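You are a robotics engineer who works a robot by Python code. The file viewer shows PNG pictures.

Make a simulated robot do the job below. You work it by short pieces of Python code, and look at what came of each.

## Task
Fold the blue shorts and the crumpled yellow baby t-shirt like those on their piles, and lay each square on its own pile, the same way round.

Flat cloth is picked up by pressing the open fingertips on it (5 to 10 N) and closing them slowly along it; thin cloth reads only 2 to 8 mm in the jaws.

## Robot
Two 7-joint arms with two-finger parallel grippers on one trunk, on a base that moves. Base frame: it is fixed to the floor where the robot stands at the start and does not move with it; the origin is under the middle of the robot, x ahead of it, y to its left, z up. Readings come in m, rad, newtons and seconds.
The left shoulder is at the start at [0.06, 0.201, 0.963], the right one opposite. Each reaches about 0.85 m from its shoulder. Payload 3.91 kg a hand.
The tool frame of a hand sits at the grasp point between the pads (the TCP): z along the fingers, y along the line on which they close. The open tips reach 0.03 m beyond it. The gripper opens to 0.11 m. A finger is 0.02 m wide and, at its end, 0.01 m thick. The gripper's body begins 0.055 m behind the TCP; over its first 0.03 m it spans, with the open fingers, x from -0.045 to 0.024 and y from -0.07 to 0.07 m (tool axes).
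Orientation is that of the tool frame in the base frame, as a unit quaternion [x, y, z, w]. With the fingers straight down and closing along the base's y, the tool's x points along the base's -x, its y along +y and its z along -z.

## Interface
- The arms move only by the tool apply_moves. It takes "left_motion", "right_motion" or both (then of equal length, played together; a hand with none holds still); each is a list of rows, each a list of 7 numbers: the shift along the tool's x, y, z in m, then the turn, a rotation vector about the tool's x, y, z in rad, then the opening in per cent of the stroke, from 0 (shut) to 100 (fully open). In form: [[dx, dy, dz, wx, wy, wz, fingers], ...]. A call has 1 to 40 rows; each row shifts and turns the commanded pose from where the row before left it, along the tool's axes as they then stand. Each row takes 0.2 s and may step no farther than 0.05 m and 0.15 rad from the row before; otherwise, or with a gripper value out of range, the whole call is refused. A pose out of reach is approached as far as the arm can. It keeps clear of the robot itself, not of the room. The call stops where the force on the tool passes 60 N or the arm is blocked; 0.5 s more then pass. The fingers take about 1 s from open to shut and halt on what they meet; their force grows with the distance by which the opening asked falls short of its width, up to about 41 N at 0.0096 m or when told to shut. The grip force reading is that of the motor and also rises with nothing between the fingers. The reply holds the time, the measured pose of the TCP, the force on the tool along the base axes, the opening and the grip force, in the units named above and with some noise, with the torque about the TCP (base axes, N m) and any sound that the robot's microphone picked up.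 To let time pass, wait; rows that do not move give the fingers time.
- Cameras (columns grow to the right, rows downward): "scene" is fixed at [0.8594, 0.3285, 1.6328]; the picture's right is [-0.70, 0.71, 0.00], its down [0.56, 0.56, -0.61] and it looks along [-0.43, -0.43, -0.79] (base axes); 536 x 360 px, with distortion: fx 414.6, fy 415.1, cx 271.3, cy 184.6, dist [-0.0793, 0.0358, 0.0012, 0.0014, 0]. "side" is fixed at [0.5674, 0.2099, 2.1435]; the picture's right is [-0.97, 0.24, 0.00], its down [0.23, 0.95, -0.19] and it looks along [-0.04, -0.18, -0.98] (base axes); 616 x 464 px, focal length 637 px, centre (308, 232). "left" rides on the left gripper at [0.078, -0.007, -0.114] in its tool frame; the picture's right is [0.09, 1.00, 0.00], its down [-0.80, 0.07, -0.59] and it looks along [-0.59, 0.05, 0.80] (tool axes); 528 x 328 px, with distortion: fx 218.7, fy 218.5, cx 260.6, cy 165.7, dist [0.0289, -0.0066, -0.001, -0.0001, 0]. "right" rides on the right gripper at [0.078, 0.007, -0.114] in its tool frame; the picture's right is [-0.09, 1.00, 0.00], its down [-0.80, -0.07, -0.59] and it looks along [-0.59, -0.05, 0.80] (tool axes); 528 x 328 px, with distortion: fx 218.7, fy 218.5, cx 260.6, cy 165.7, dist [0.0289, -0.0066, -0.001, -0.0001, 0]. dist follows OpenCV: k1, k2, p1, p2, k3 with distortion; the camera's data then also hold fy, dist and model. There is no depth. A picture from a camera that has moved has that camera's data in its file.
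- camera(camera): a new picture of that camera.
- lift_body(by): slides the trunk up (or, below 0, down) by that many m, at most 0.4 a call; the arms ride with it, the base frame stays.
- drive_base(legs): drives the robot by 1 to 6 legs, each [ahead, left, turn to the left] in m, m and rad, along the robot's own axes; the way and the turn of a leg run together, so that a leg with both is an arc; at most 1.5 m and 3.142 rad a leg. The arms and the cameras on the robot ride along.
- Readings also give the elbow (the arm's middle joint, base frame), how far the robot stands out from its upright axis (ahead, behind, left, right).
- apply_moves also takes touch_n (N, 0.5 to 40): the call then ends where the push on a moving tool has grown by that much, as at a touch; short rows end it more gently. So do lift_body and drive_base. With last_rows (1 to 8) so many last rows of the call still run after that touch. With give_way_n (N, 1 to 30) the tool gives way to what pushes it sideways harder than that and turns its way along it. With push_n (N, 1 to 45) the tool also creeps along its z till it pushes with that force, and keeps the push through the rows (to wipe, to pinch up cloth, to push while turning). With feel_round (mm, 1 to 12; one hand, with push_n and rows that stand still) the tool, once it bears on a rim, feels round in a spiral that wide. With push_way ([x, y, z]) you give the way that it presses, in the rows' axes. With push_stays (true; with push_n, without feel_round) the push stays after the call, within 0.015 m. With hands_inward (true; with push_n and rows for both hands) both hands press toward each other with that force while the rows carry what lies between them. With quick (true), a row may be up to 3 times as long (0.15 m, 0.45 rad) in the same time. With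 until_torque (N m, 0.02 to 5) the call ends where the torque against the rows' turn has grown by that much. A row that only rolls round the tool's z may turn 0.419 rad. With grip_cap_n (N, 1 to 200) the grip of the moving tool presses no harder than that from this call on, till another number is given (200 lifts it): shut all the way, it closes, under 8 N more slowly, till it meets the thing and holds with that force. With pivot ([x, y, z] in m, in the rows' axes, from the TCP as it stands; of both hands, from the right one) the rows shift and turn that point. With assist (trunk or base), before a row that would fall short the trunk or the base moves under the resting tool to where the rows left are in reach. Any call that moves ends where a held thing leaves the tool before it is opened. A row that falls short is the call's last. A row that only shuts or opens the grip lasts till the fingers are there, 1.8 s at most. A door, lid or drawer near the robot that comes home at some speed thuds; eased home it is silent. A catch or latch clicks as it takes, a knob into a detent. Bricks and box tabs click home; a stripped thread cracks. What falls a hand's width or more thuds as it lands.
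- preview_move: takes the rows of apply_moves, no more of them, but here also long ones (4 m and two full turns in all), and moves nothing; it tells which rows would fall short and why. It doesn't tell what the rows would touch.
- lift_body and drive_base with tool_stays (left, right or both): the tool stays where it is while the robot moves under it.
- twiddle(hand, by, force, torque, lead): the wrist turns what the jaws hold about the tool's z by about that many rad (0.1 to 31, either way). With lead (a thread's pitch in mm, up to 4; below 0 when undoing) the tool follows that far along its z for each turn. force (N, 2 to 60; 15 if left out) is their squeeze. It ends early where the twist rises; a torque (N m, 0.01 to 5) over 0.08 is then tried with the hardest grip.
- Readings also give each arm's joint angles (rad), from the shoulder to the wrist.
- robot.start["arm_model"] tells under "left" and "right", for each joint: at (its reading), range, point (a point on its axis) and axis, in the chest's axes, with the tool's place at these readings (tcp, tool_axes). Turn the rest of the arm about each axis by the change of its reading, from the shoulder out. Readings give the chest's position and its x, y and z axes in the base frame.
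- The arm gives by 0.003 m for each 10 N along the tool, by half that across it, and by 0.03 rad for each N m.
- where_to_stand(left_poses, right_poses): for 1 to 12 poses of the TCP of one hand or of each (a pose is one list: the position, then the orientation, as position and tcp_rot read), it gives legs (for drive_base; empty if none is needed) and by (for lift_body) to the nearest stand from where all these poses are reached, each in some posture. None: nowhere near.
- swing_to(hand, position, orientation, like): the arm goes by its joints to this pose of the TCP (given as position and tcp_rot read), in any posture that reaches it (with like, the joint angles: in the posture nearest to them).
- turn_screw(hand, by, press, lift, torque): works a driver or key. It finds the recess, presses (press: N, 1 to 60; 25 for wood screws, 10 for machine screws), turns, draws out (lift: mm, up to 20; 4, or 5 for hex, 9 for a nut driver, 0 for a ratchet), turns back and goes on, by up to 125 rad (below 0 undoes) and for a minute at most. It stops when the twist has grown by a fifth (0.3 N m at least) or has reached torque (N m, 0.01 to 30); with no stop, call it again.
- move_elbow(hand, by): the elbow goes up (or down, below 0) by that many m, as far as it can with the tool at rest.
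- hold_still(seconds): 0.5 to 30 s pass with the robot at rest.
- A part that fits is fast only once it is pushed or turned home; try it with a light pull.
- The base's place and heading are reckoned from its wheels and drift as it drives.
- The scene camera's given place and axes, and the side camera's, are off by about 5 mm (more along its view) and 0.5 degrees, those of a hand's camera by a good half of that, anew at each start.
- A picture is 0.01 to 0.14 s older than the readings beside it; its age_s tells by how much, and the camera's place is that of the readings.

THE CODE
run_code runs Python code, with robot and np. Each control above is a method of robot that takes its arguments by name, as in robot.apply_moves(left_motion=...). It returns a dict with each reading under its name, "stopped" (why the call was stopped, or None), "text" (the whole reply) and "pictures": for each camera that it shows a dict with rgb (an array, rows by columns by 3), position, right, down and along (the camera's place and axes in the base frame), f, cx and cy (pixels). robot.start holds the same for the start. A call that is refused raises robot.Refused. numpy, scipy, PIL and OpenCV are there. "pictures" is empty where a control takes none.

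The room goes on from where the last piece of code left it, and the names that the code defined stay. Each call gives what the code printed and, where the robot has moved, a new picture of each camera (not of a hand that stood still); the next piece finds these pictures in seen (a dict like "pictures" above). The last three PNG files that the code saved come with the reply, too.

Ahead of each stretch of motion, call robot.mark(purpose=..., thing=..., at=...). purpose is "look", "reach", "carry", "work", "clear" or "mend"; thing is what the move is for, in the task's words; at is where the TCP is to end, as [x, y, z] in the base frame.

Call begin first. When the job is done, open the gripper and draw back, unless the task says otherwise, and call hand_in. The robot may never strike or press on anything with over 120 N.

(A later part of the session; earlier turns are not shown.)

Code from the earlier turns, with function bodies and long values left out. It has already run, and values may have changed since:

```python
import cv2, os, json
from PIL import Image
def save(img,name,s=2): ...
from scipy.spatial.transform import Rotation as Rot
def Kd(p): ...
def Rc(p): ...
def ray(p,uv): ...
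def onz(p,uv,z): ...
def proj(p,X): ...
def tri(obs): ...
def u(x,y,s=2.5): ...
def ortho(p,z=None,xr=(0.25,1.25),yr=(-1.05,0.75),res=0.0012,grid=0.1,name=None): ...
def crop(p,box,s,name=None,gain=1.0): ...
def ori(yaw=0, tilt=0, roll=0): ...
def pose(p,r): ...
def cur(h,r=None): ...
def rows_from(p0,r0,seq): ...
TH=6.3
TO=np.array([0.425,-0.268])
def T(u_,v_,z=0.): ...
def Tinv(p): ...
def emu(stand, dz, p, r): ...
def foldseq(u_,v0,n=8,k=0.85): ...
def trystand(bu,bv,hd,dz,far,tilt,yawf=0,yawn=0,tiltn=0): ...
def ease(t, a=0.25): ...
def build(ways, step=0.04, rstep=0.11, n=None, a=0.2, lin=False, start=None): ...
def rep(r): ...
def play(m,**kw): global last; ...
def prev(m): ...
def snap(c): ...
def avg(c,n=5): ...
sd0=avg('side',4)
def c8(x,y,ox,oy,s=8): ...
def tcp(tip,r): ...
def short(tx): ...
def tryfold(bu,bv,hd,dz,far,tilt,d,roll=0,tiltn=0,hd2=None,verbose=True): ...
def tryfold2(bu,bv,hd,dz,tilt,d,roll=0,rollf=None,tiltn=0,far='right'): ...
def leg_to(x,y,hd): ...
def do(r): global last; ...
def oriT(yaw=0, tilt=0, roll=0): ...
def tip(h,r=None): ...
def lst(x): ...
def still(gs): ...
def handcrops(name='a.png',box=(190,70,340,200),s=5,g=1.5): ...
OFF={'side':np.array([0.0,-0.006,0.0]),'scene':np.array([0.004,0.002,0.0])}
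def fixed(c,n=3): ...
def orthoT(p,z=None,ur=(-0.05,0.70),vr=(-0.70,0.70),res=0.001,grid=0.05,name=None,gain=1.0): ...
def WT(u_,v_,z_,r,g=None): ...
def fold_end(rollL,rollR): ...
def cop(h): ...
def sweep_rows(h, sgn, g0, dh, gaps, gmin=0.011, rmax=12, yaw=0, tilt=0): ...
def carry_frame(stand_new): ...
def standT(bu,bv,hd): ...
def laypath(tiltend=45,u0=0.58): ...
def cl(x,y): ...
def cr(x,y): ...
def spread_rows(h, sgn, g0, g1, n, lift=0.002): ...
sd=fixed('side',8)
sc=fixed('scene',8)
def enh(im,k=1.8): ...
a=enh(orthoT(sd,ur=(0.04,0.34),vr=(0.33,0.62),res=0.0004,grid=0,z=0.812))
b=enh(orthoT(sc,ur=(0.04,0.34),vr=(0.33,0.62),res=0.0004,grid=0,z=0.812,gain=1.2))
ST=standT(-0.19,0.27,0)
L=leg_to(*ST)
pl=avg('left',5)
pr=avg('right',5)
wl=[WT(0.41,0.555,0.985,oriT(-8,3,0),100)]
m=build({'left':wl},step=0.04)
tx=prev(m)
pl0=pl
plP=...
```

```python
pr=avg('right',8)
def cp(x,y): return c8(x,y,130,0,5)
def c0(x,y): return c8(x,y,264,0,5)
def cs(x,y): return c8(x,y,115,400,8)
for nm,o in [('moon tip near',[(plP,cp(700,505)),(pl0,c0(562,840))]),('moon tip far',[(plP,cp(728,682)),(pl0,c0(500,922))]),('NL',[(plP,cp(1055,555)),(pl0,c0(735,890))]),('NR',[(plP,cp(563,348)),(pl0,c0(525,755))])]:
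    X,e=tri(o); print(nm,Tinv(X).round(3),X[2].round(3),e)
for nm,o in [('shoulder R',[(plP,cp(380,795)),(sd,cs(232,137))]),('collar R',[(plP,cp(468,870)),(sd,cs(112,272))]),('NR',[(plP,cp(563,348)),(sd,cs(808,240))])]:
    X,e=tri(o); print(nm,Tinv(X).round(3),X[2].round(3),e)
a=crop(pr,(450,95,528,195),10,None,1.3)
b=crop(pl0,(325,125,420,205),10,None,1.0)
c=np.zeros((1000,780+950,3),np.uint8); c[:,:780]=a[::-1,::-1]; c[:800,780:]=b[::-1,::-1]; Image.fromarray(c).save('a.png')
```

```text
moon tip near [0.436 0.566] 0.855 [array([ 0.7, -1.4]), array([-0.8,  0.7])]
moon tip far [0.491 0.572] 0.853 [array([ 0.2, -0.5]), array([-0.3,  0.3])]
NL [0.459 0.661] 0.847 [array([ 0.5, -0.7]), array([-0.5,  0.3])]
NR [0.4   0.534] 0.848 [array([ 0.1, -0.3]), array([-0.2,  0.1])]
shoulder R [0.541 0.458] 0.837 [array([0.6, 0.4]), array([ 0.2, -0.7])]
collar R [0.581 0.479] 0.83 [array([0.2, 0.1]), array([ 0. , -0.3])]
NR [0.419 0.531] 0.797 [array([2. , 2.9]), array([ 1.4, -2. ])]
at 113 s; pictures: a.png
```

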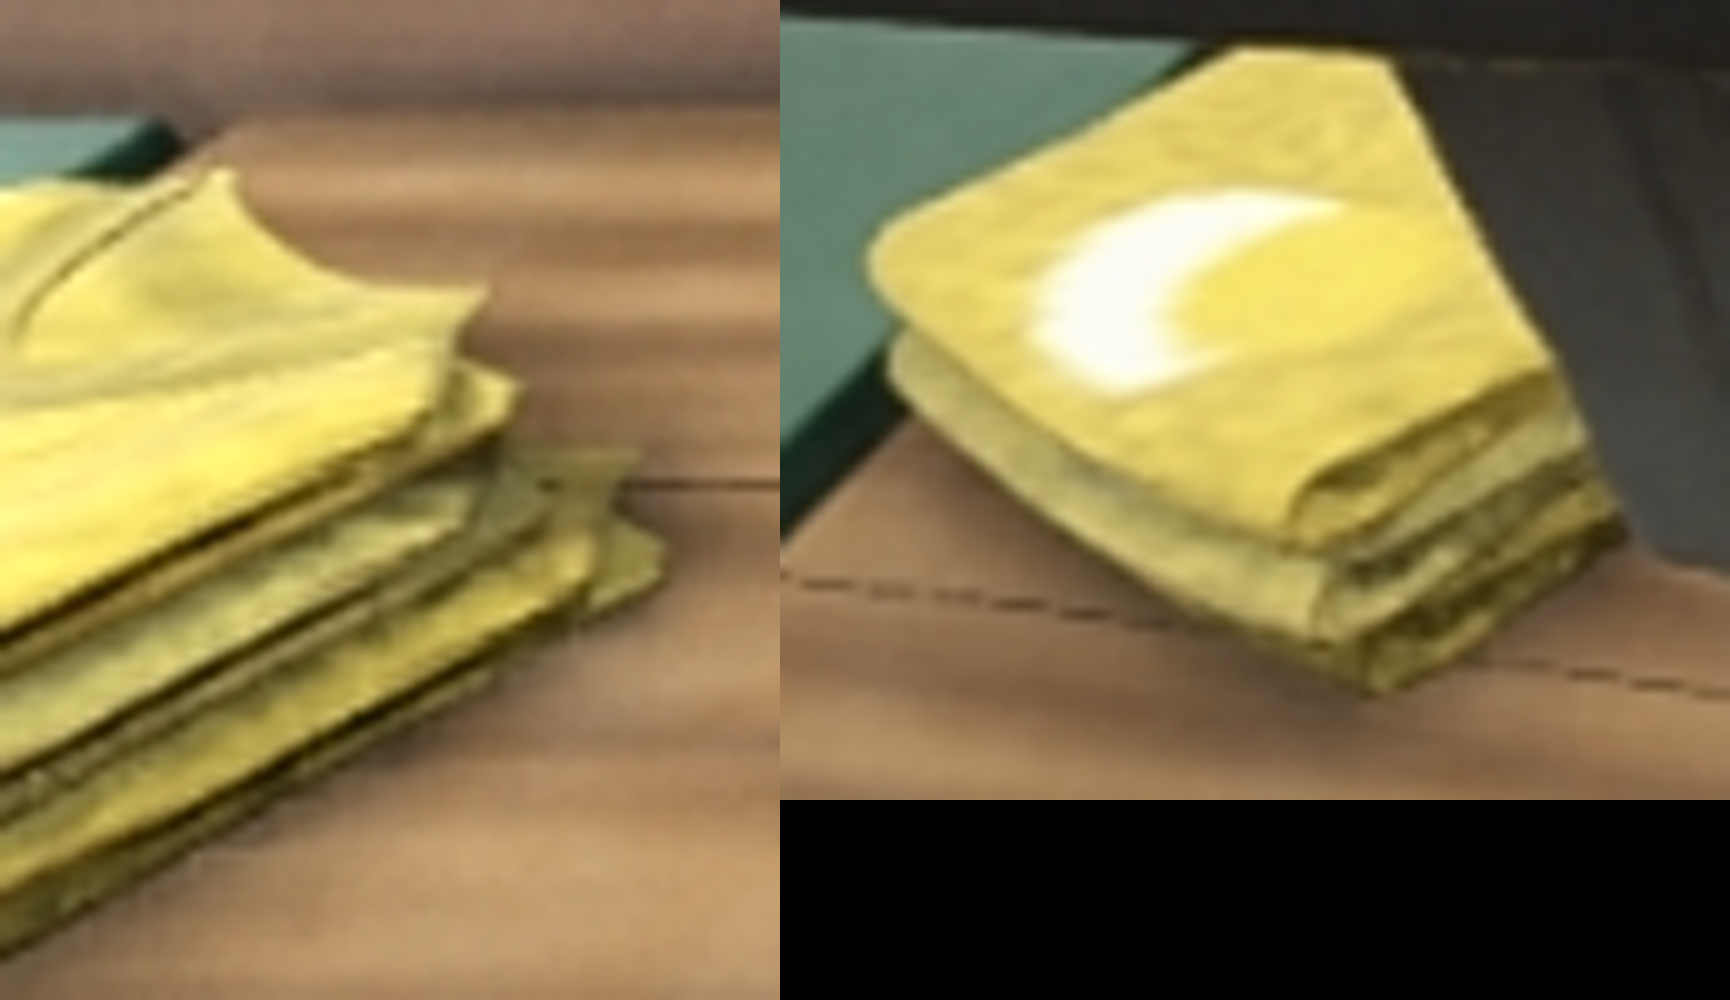

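```python
wl=[WT(0.135,0.475,0.945,oriT(0,-3,0),100)]
m=build({'left':wl},step=0.04)
tx=prev(m); print(short(tx))
if tx.startswith('every'):
    robot.mark(purpose='reach',thing='yellow baby t-shirt',at=lst(wl[-1][0]))
    r=play(m)
    plS=avg('left',10)
    im=crop(plS,(130,0,400,200),5); Image.fromarray(enh(im,1.6)[::-1,::-1]).save('a.png')
    im=orthoT(plS,ur=(0.03,0.33),vr=(0.33,0.63),res=0.0003,grid=0.02,z=0.812); Image.fromarray(im).save('b.png')
```

```text
every row is in reach
t 115.1 stopped: None
  left [0.5084 0.2181 0.9753] uv [0.136 0.474] F [ 0.  -0.1  0.2] w 0.1079 gf 0.0
  right [ 0.745  -0.1672  1.0263] uv [0.329 0.065] F [0.2 0.2 0.1] w 0.0426 gf 0.0
   {"left joints allow a turn about the tool's z of": [3.316, -4.189], 'trunk travel left (down, up)': [-0.517, 0.073], 'robot x, y, heading': [0.2076, -0.0207, 0.113], 'chest position': [0.2073, -0.0207, 1.0771]}
at 115 s; pictures: scene, left, side, a.png, b.png
```

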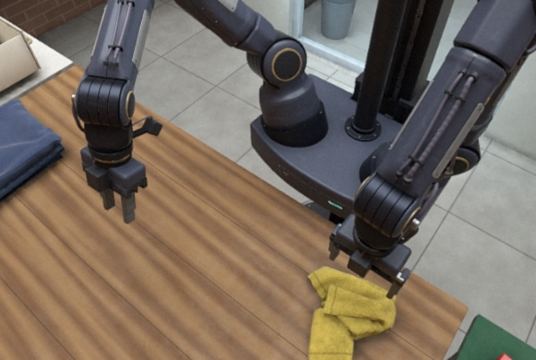

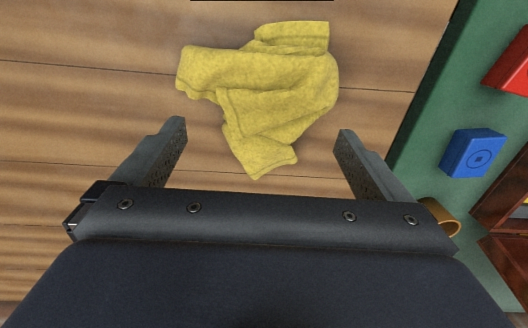

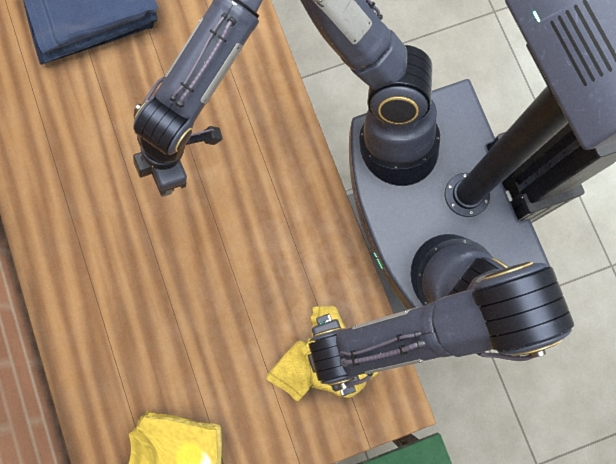

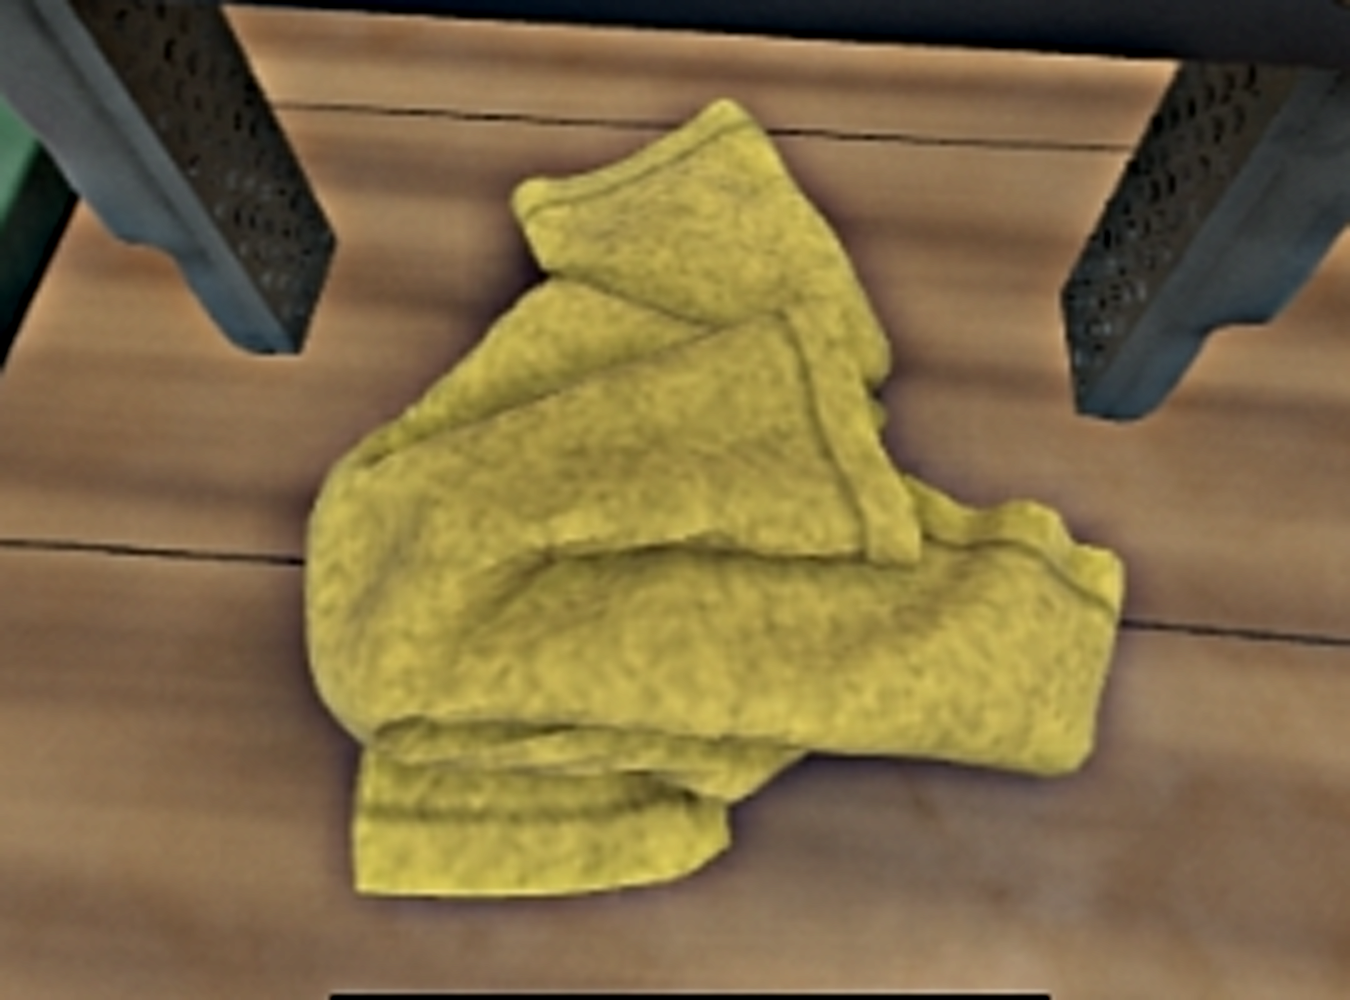

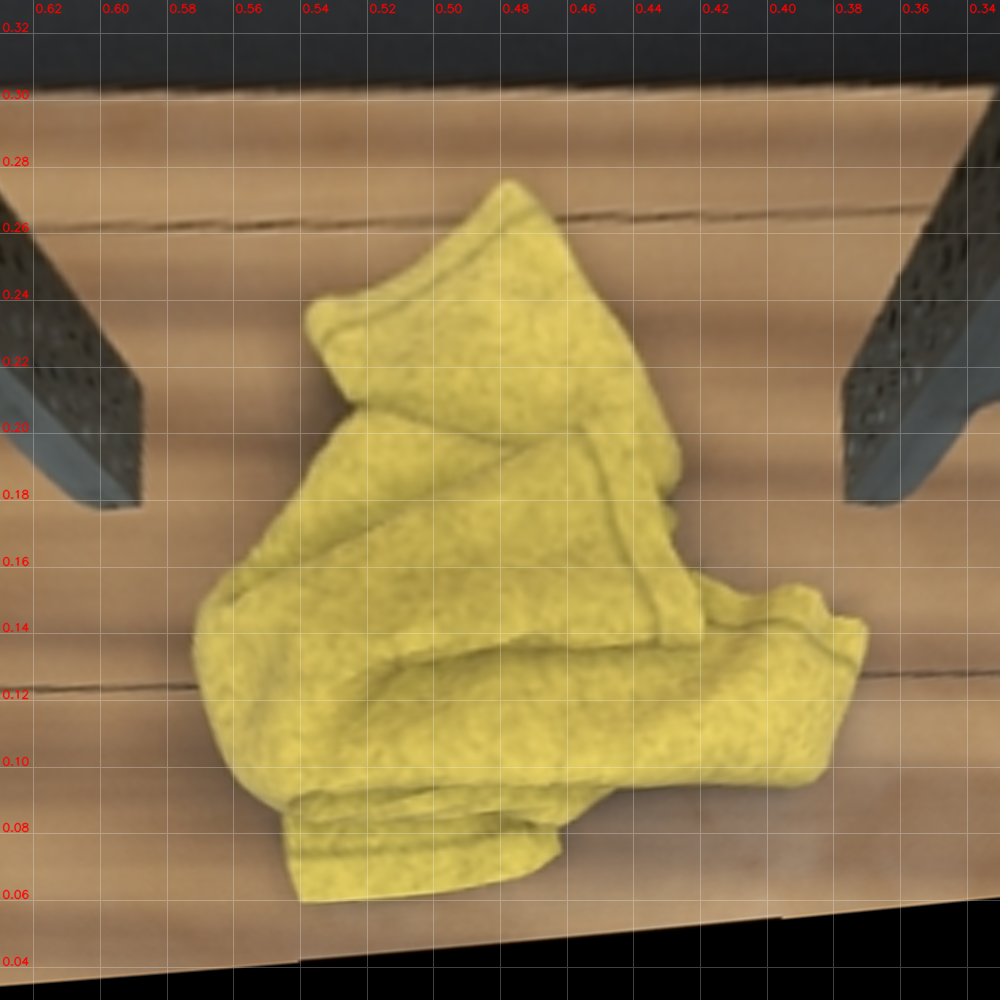

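```python
TH0,TO0=6.3,np.array([0.425,-0.268])
def setframe(du,dv,dth):
    # the table's frame as the robot now reckons it
    global TH,TO
    n=T(du,dv)[:2]; TH=TH+dth; TO=n
def fixed(c,n=3):
    p=avg(c,n); pos=np.array(p['position'])+OFF[c]; dR=Rot.from_euler('z',TH-TH0,degrees=True)
    p['position']=dR.apply(pos-[*TO0,0])+[*TO,0]
    for k in('right','down','along'): p[k]=dR.apply(p[k])
    return p
plS_old=plS
setframe(-0.0074,0.0,0.94)
sd=fixed('side',4); sc=fixed('scene',4)
def lines_u(p,v0,v1,us=(0.143,0.286,0.43,0.573),z=0.801):
    out=[]
    for u0 in us:
        im=orthoT(p,ur=(u0-0.02,u0+0.02),vr=(v0,v1),res=0.0005,grid=0,z=z).astype(float).mean(2)
        if (im<5).mean()>0.02: continue
        pr_=im.mean(1); d=pr_-cv2.GaussianBlur(pr_[:,None],(1,0),0,sigmaY=8)[:,0]; i=np.argmin(d[5:-5])+5
        out.append((u0,round(u0+0.02-i*0.0005,4),round(d[i],1)))
    return out
pr=avg('right',4)
print('side',lines_u(sd,0.15,0.25)); print('left',lines_u(plS,0.58,0.60),lines_u(plS,0.30,0.34)); print('plP',lines_u(plP,0.36,0.42)); print('right',lines_u(pr,-0.2,-0.1),lines_u(pr,0.25,0.35))
def U(p,uv,z): return Tinv(onz(p,uv,z)).round(4)
def cS(x,y): return c8(1349-x,999-y,130,0,5)
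for nm,a_,b_ in [('far tip',cS(725,98),(267.5,377.5)),('far under',cS(515,190),(297.5,401)),('hemA',cS(790,308),(324,330.5))]:
    X,e=tri([(plS,a_),(sd0,b_)]) if False else tri([(plS,a_),(sd,b_)]); print(nm,Tinv(X).round(3),X[2].round(3),e)
for nm,a_,b_ in [('far tip',cS(725,98),c0(525,355)),('far under',cS(515,190),c0(812,255))]:
    X,e=tri([(plS,a_),(pl0,b_)]); print(nm,Tinv(X).round(3),X[2].round(3),e)
print('near sleeve',U(plS,cS(357,892),0.804),U(plS,cS(728,850),0.804))
orthoT(plS,ur=(0.03,0.33),vr=(0.33,0.63),res=0.0003,grid=0.02,z=0.806,name='b.png');
```

```text
side [(0.143, np.float64(0.142), np.float64(-16.9)), (0.286, np.float64(0.286), np.float64(-17.4)), (0.43, np.float64(0.43), np.float64(-17.3)), (0.573, np.float64(0.5735), np.float64(-21.3))]
left [(0.143, np.float64(0.1435), np.float64(-29.5)), (0.286, np.float64(0.287), np.float64(-22.9)), (0.43, np.float64(0.4475), np.float64(-2.8)), (0.573, np.float64(0.5865), np.float64(-0.3))] [(0.143, np.float64(0.1435), np.float64(-29.7)), (0.286, np.float64(0.2855), np.float64(-1.3)), (0.43, np.float64(0.4475), np.float64(-2.5)), (0.573, np.float64(0.5605), np.float64(-0.3))]
plP [(0.43, np.float64(0.4315), np.float64(-26.1)), (0.573, np.float64(0.5765), np.float64(-9.4))]
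right [(0.43, np.float64(0.4285), np.float64(-19.1)), (0.573, np.float64(0.575), np.float64(-7.8))] [(0.43, np.float64(0.4305), np.float64(-17.6)), (0.573, np.float64(0.5765), np.float64(-10.6))]
far tip [0.288 0.473] 0.817 [array([-0.,  0.]), array([ 0., -0.])]
far under [0.247 0.535] 0.819 [array([ 1.5, -0.3]), array([-0.7, -1. ])]
hemA [0.153 0.442] 0.943 [array([-20.7,  -2.3]), array([2.4, 8. ])]
far tip [0.293 0.472] 0.809 [array([-0.2, -0.4]), array([0.1, 0.5])]
far under [0.254 0.535] 0.81 [array([0.1, 0.2]), array([-0. , -0.3])]
near sleeve [0.0754 0.5406] [0.0887 0.4604]
at 115 s; pictures: b.png
```

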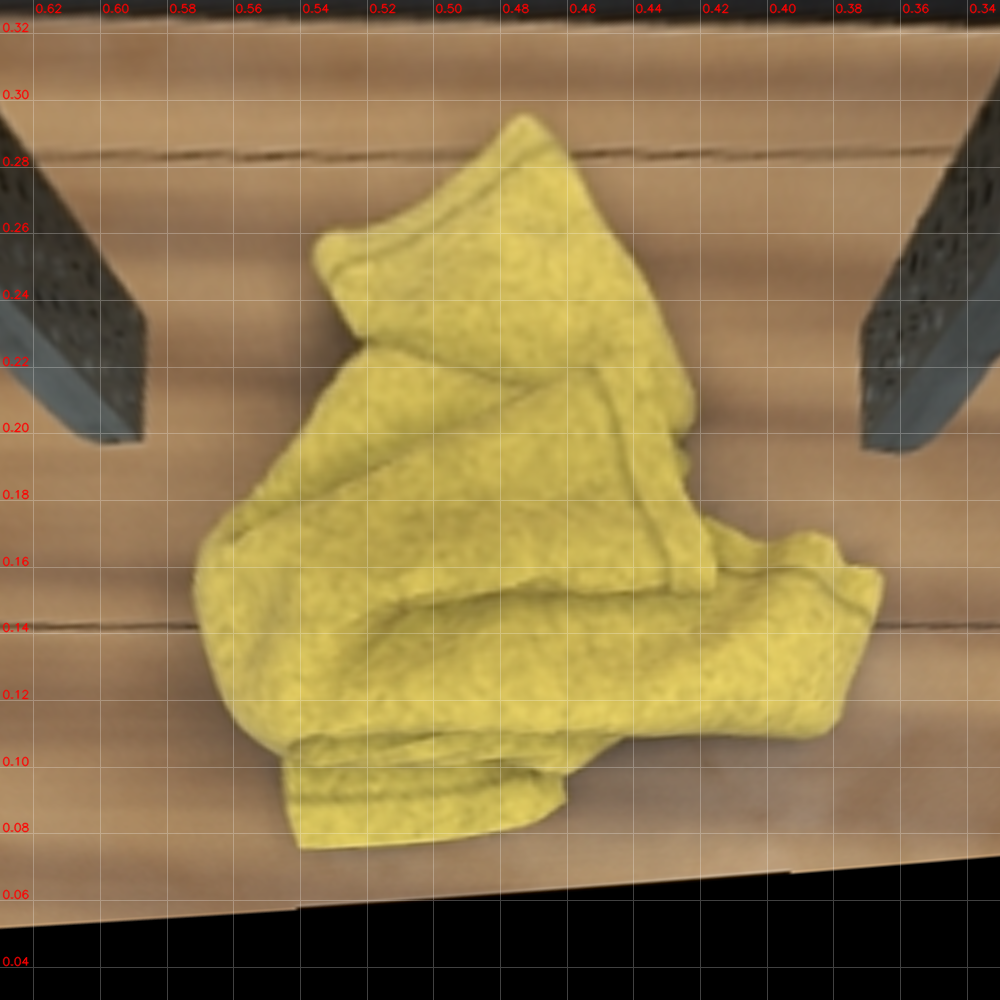

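```python
def ori2(yaw=0,tilt=0,leanu=0,leanv=0):
    # leanu: fingertips lean toward +u, leanv: toward +v (table axes), on top of yaw and tilt
    return Rot.from_euler('z',TH,degrees=True)*Rot.from_euler('y',-leanu,degrees=True)*Rot.from_euler('x',leanv,degrees=True)*ori(yaw,tilt)
def tryseq(wl,wr,**k):
    m={'left_motion':rows_from(*cur('left'),[(p,r,g) for p,r,g in wl]),'right_motion':rows_from(*cur('right'),[(p,r,g) for p,r,g in wr])}
    return short(robot.preview_move(**m)['text'])
for tl,yr,tr in [(-8,31,0),(-12,31,0),(-5,31,-5),(0,31,0),(-8,45,0)]:
    wl=[WT(0.10,0.49,0.90,ori2(0,tl),30),WT(0.088,0.49,0.803,ori2(0,tl),30),WT(0.088,0.49,0.803,ori2(0,tl),0),WT(0.13,0.48,0.95,ori2(-25,0),0),WT(0.25,0.42,1.10,ori2(-60,0),0),WT(0.36,0.37,1.14,ori2(-90,0,15),0),WT(0.46,0.37,1.09,ori2(-90,0,25),0),WT(0.16,0.37,0.82,ori2(-90,0,10),0)]
    wr=[WT(0.27,0.46,0.90,ori2(yr,tr),30),WT(0.265,0.485,0.803,ori2(yr,tr),30),WT(0.265,0.485,0.803,ori2(yr,tr),0),WT(0.30,0.38,0.95,ori2(-10,0),0),WT(0.34,0.19,1.10,ori2(-55,0),0),WT(0.36,0.05,1.14,ori2(-90,0,15),0),WT(0.46,0.05,1.09,ori2(-90,0,25),0),WT(0.16,0.05,0.82,ori2(-90,0,10),0)]
    print(tl,yr,tr,tryseq(wl,wr))
```

```text
-8 31 0 every row is in reach
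-12 31 0 every row is in reach
-5 31 -5 every row is in reach
0 31 0 every row is in reach
-8 45 0 every row is in reach
at 115 s; pictures: scene, side
```

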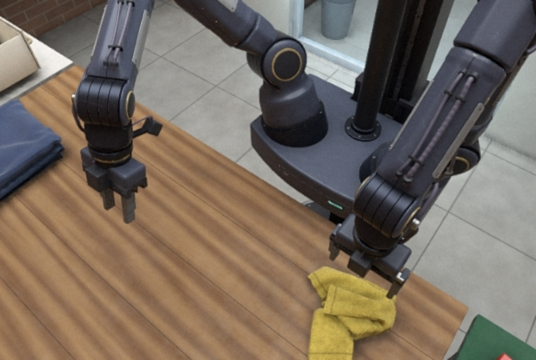

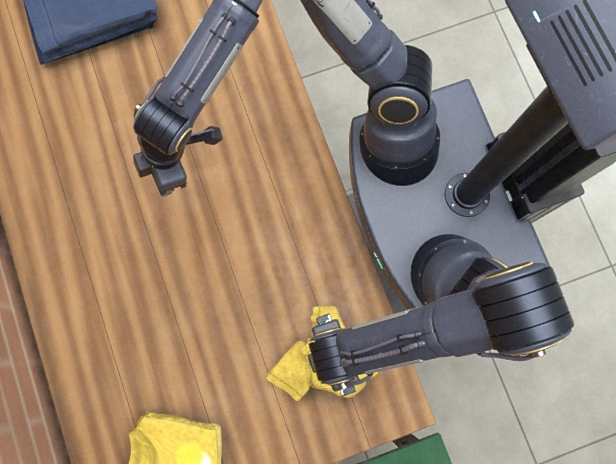

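```python
rl=ori2(2,0); rr=ori2(31,0)
wl=[WT(0.10,0.487,0.90,rl,45),WT(0.087,0.492,0.845,rl,30),WT(0.087,0.492,0.812,rl,30)]
wr=[WT(0.29,0.40,0.92,ori2(24,4),35),WT(0.266,0.483,0.845,rr,30),WT(0.265,0.485,0.812,rr,30)]
m=build({'left':wl,'right':wr},step=0.035)
tx=prev(m); print(len(m['left_motion']),short(tx))
if tx.startswith('every'):
    robot.mark(purpose='reach',thing='yellow baby t-shirt',at=lst(wl[-1][0]-[0,0,0.009]))
    r=play(m)
    handcrops(box=(170,50,360,200),s=4,g=1.1)
```

```text
18 every row is in reach
t 119.9 stopped: None
  left [0.443  0.2307 0.8413] uv [0.088 0.492] F [-0.1  0.1  0.2] w 0.0342 gf 0.0
  right [0.6189 0.2456 0.8424] uv [0.264 0.485] F [-0.3  0.4  0.4] w 0.0327 gf 0.0
   {"left joints allow a turn about the tool's z of": [4.189, -4.363], "right joints allow a turn about the tool's z of": [2.967, -3.665], 'trunk travel left (down, up)': [-0.517, 0.073], 'robot x, y, heading': [0.2076, -0.0207, 0.113], 'chest position': [0.2075, -0.0192, 1.0762]}
at 120 s; pictures: scene, right, left, side, a.png
```

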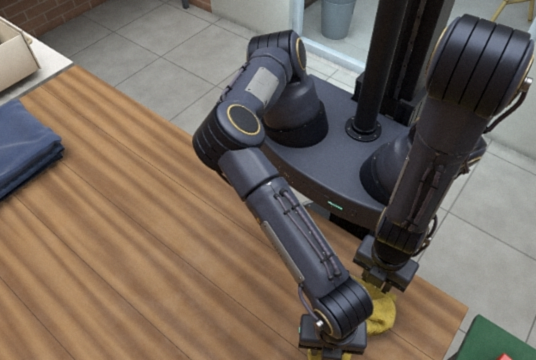

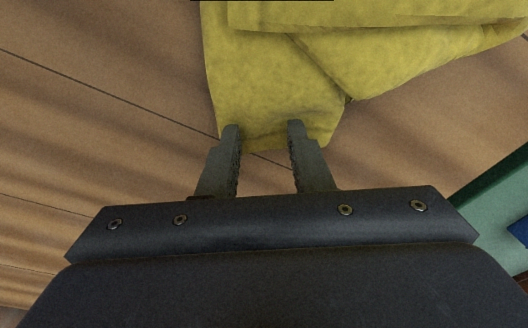

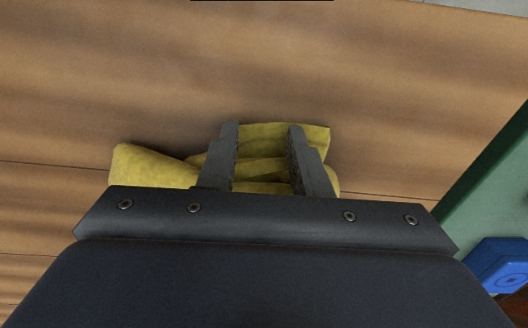

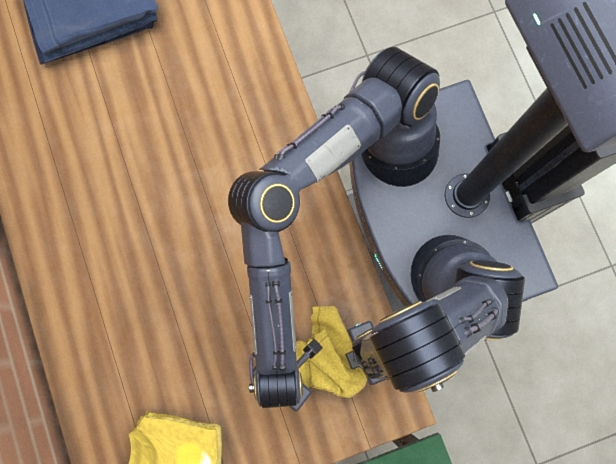

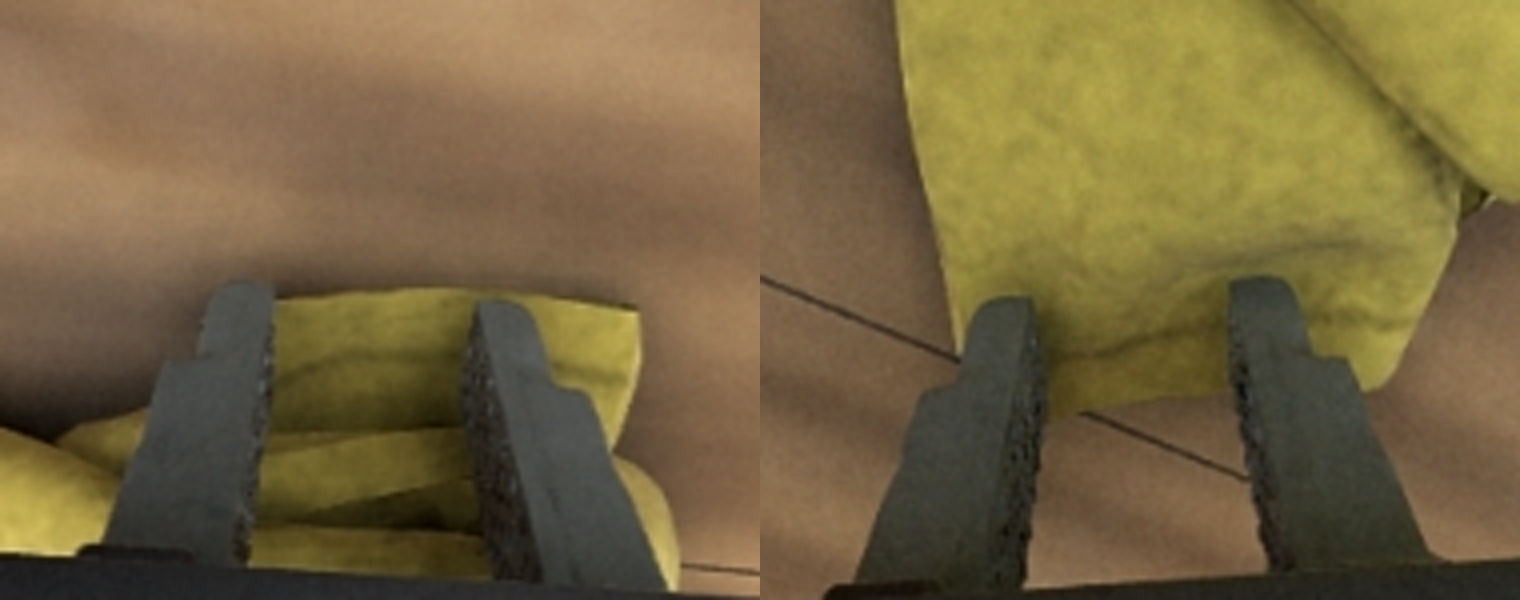

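```python
def pinch(hs,g0=30,shift=None,push=7,way=None):
    gs=[g0]*5+[g for g in (g0*0.72,g0*0.46,g0*0.22)]+[0,0]
    m={}
    for h in hs:
        rows=still(gs)
        if shift and h in shift:
            d=cur(h)[1].inv().apply(shift[h]); rows[0][:3]=[float(x) for x in d]
        m[h+'_motion']=rows
    kw={'push_way':way} if way is not None else {}
    r=play(m,push_n=push,**kw)
    for h in hs: print(h,'tip',Tinv(tip(h)).round(4),tip(h)[2].round(4))
    return r
robot.mark(purpose='work',thing='yellow baby t-shirt',at=lst(cur('left')[0]-[0,0,0.008]))
r=pinch(['left','right'],shift={'left':T(0.002,0.003)-T(0,0)})
handcrops(box=(170,50,360,200),s=4,g=1.1);
```

```text
t 128.7 stopped: None
  left [0.4447 0.2333 0.8327] uv [0.09  0.495] F [0.3 1.5 6.1] w 0.003 gf 34.2
  right [0.6191 0.2458 0.8356] uv [0.265 0.485] F [-1.7  0.   8.7] w 0.0038 gf 9.7
   {"left joints allow a turn about the tool's z of": [4.363, -4.538], "right joints allow a turn about the tool's z of": [2.967, -3.665], 'trunk travel left (down, up)': [-0.517, 0.073], 'robot x, y, heading': [0.2076, -0.0207, 0.113], 'chest position': [0.2069, -0.0195, 1.0763]}
left tip [0.0901 0.4947] 0.8027
right tip [0.2646 0.4852] 0.8056
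at 129 s; pictures: scene, right, left, side, a.png
```

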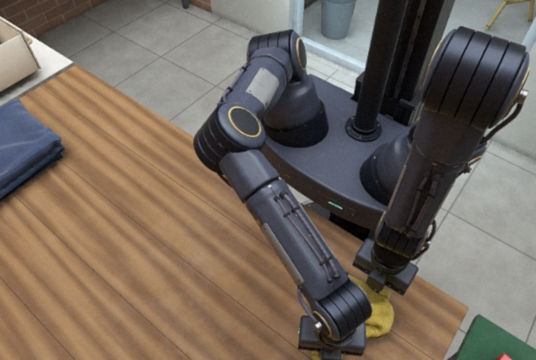

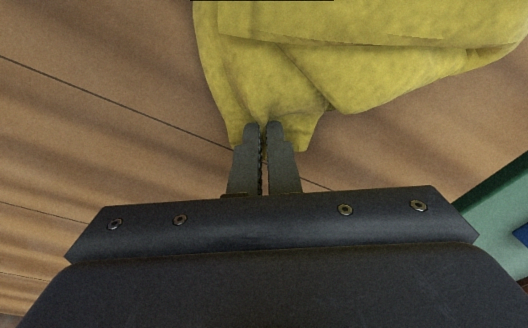

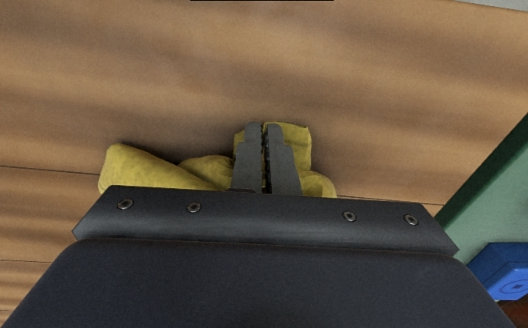

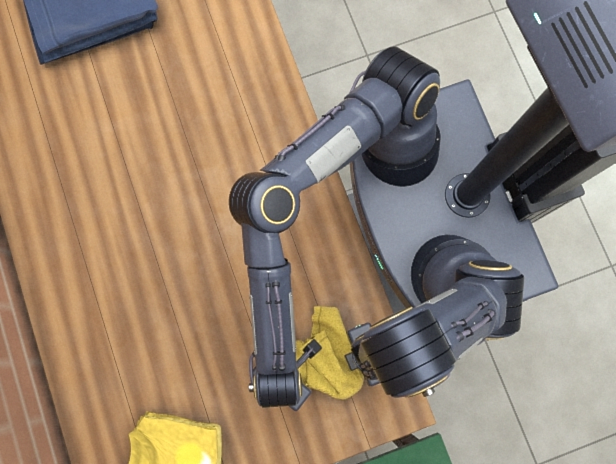

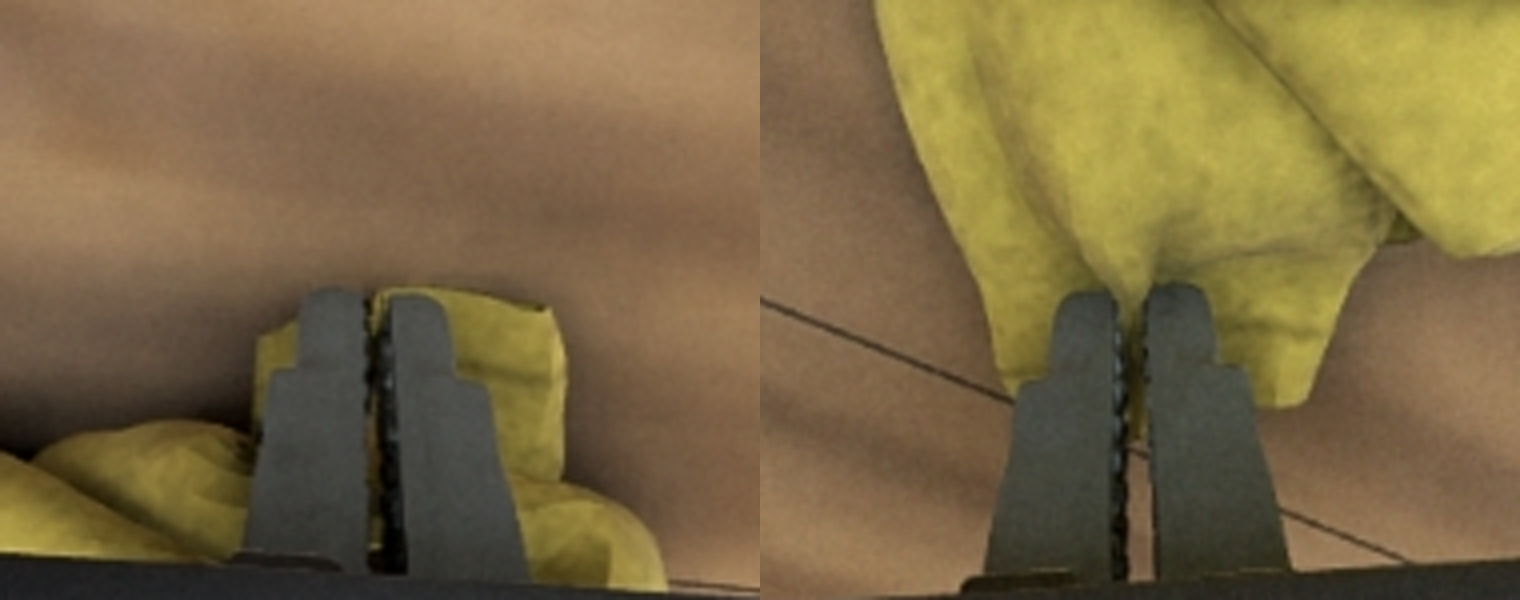

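```python
def pairway(cu,cv,z,ang,sep,rl,rr,g=0):
    # ang: direction from the right hand to the left one, in degrees from +v toward -u
    d=np.array([-np.sin(np.radians(ang)),np.cos(np.radians(ang))])*sep/2
    return WT(cu+d[0],cv+d[1],z,rl,g),WT(cu-d[0],cv-d[1],z,rr,g)
W=[pairway(0.185,0.48,0.90,84,0.185,ori2(-3),ori2(24)),pairway(0.22,0.42,1.04,62,0.22,ori2(-25),ori2(-5)),pairway(0.28,0.30,1.13,28,0.25,ori2(-60),ori2(-50)),pairway(0.32,0.21,1.15,0,0.27,ori2(-90,0,8),ori2(-90,0,8))]
m=build({'left':[w[0] for w in W],'right':[w[1] for w in W]},step=0.03,rstep=0.11)
tx=prev(m); print(len(m['left_motion']),short(tx))
def views(g=1.1):
    global sd,sc
    sd=fixed('side',4); sc=fixed('scene',4)
    crop(sd,(60,140,400,440),3.5,'a.png',1.0); crop(sc,(60,100,400,360),3.5,'b.png',1.3)
if tx.startswith('every'):
    robot.mark(purpose='work',thing='yellow baby t-shirt',at=lst(W[-1][0][0]))
    r=play(m); views()
```

```text
29 every row is in reach
t 139.4 stopped: None
  left [0.6872 0.1144 1.1768] uv [0.316 0.346] F [ 0.2 -0.3 -0.4] w 0.003 gf 33.4
  right [ 0.7208 -0.1546  1.1775] uv [0.315 0.075] F [ 0.   0.2 -0.3] w 0.0038 gf 8.3
   {"left joints allow a turn about the tool's z of": [1.92, -5.061], "right joints allow a turn about the tool's z of": [1.047, -5.236], 'trunk travel left (down, up)': [-0.517, 0.073], 'robot x, y, heading': [0.2076, -0.0207, 0.113], 'chest position': [0.2075, -0.0208, 1.0771]}
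at 140 s; pictures: scene, right, left, side, a.png, b.png
```

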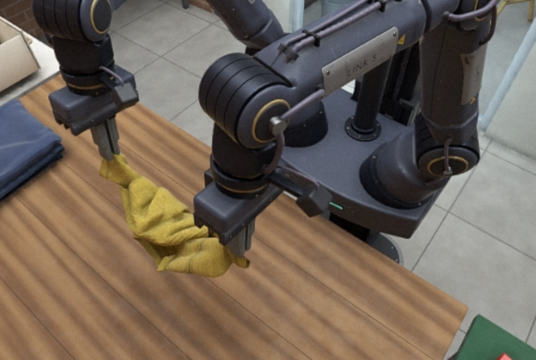

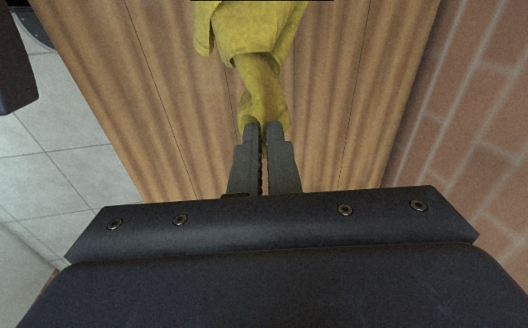

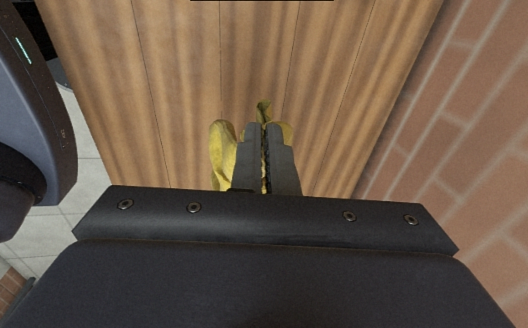

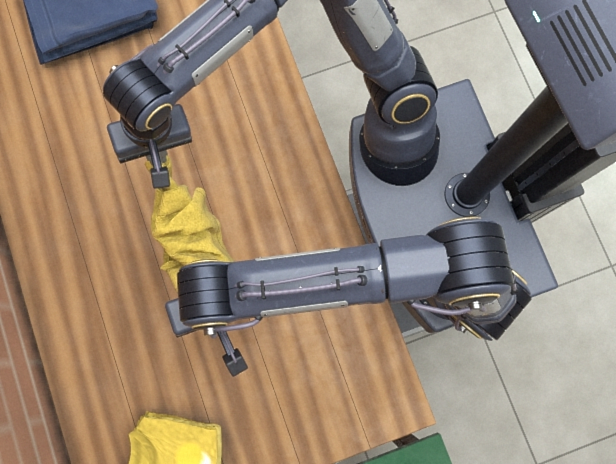

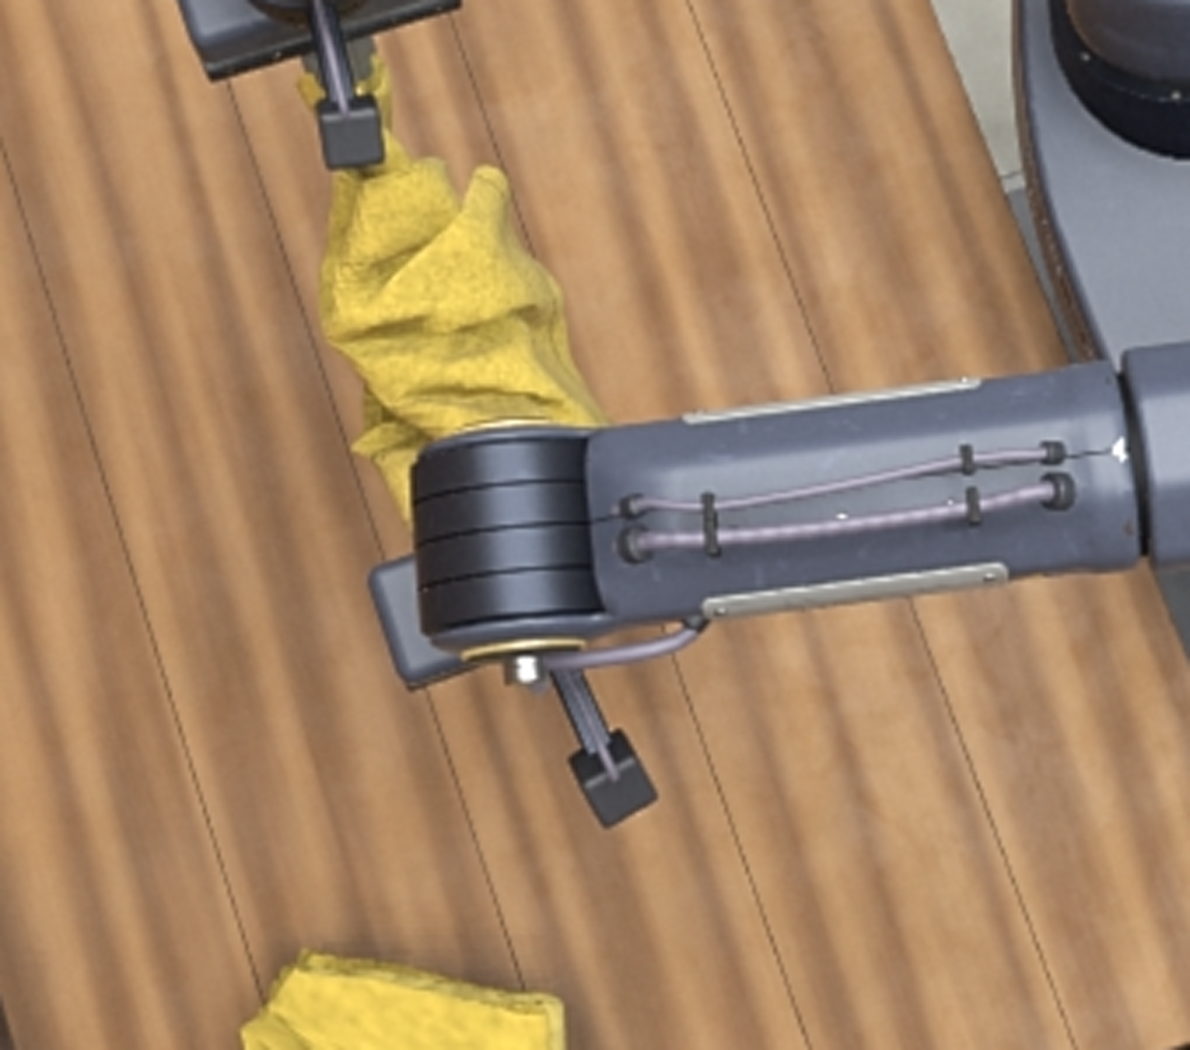

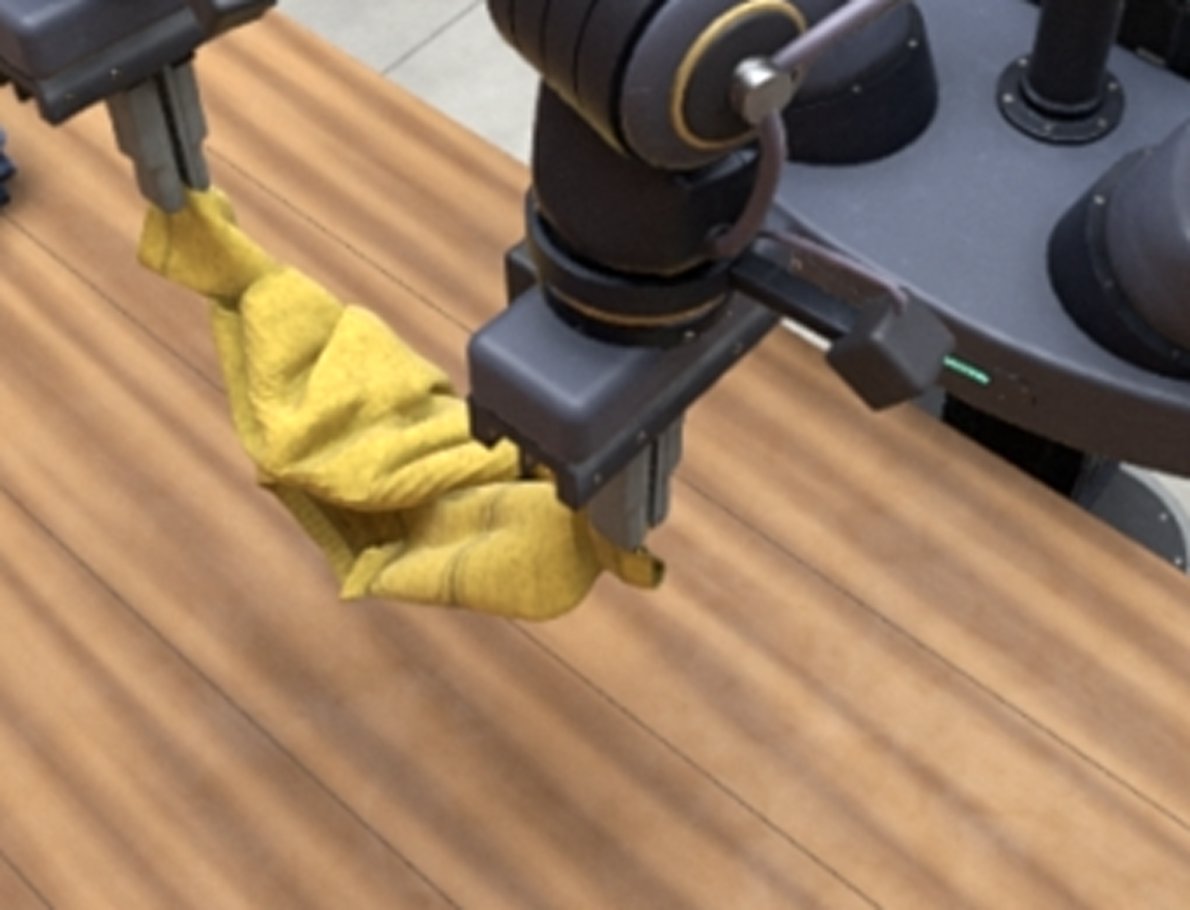

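```python
W=[pairway(0.32,0.21,1.15,0,0.325,ori2(-90,0,15),ori2(-90,0,15))]
m=build({'left':[w[0] for w in W],'right':[w[1] for w in W]},step=0.008,rstep=0.05)
tx=prev(m); print(len(m['left_motion']),short(tx))
if tx.startswith('every'):
    robot.mark(purpose='work',thing='yellow baby t-shirt',at=lst(W[-1][0][0]))
    r=play(m); views()
    pr=avg('right',3); pl=avg('left',3)
    Image.fromarray(np.hstack([crop(pl,(150,0,370,190),3.5),crop(pr,(150,0,370,190),3.5)])).save('c.png')
```

```text
5 every row is in reach
t 141.5 stopped: None
  left [0.6806 0.1397 1.1791] uv [0.312 0.372] F [ 0.2 -0.3  0.1] w 0.003 gf 33.5
  right [ 0.7214 -0.183   1.1785] uv [0.312 0.047] F [0.2 0.4 0. ] w 0.0038 gf 8.5
   {"left joints allow a turn about the tool's z of": [1.92, -5.061], "right joints allow a turn about the tool's z of": [1.047, -5.236], 'trunk travel left (down, up)': [-0.517, 0.073], 'robot x, y, heading': [0.2076, -0.0207, 0.113], 'chest position': [0.2074, -0.0208, 1.0771]}
at 144 s; pictures: scene, right, left, side, a.png, b.png, c.png
```

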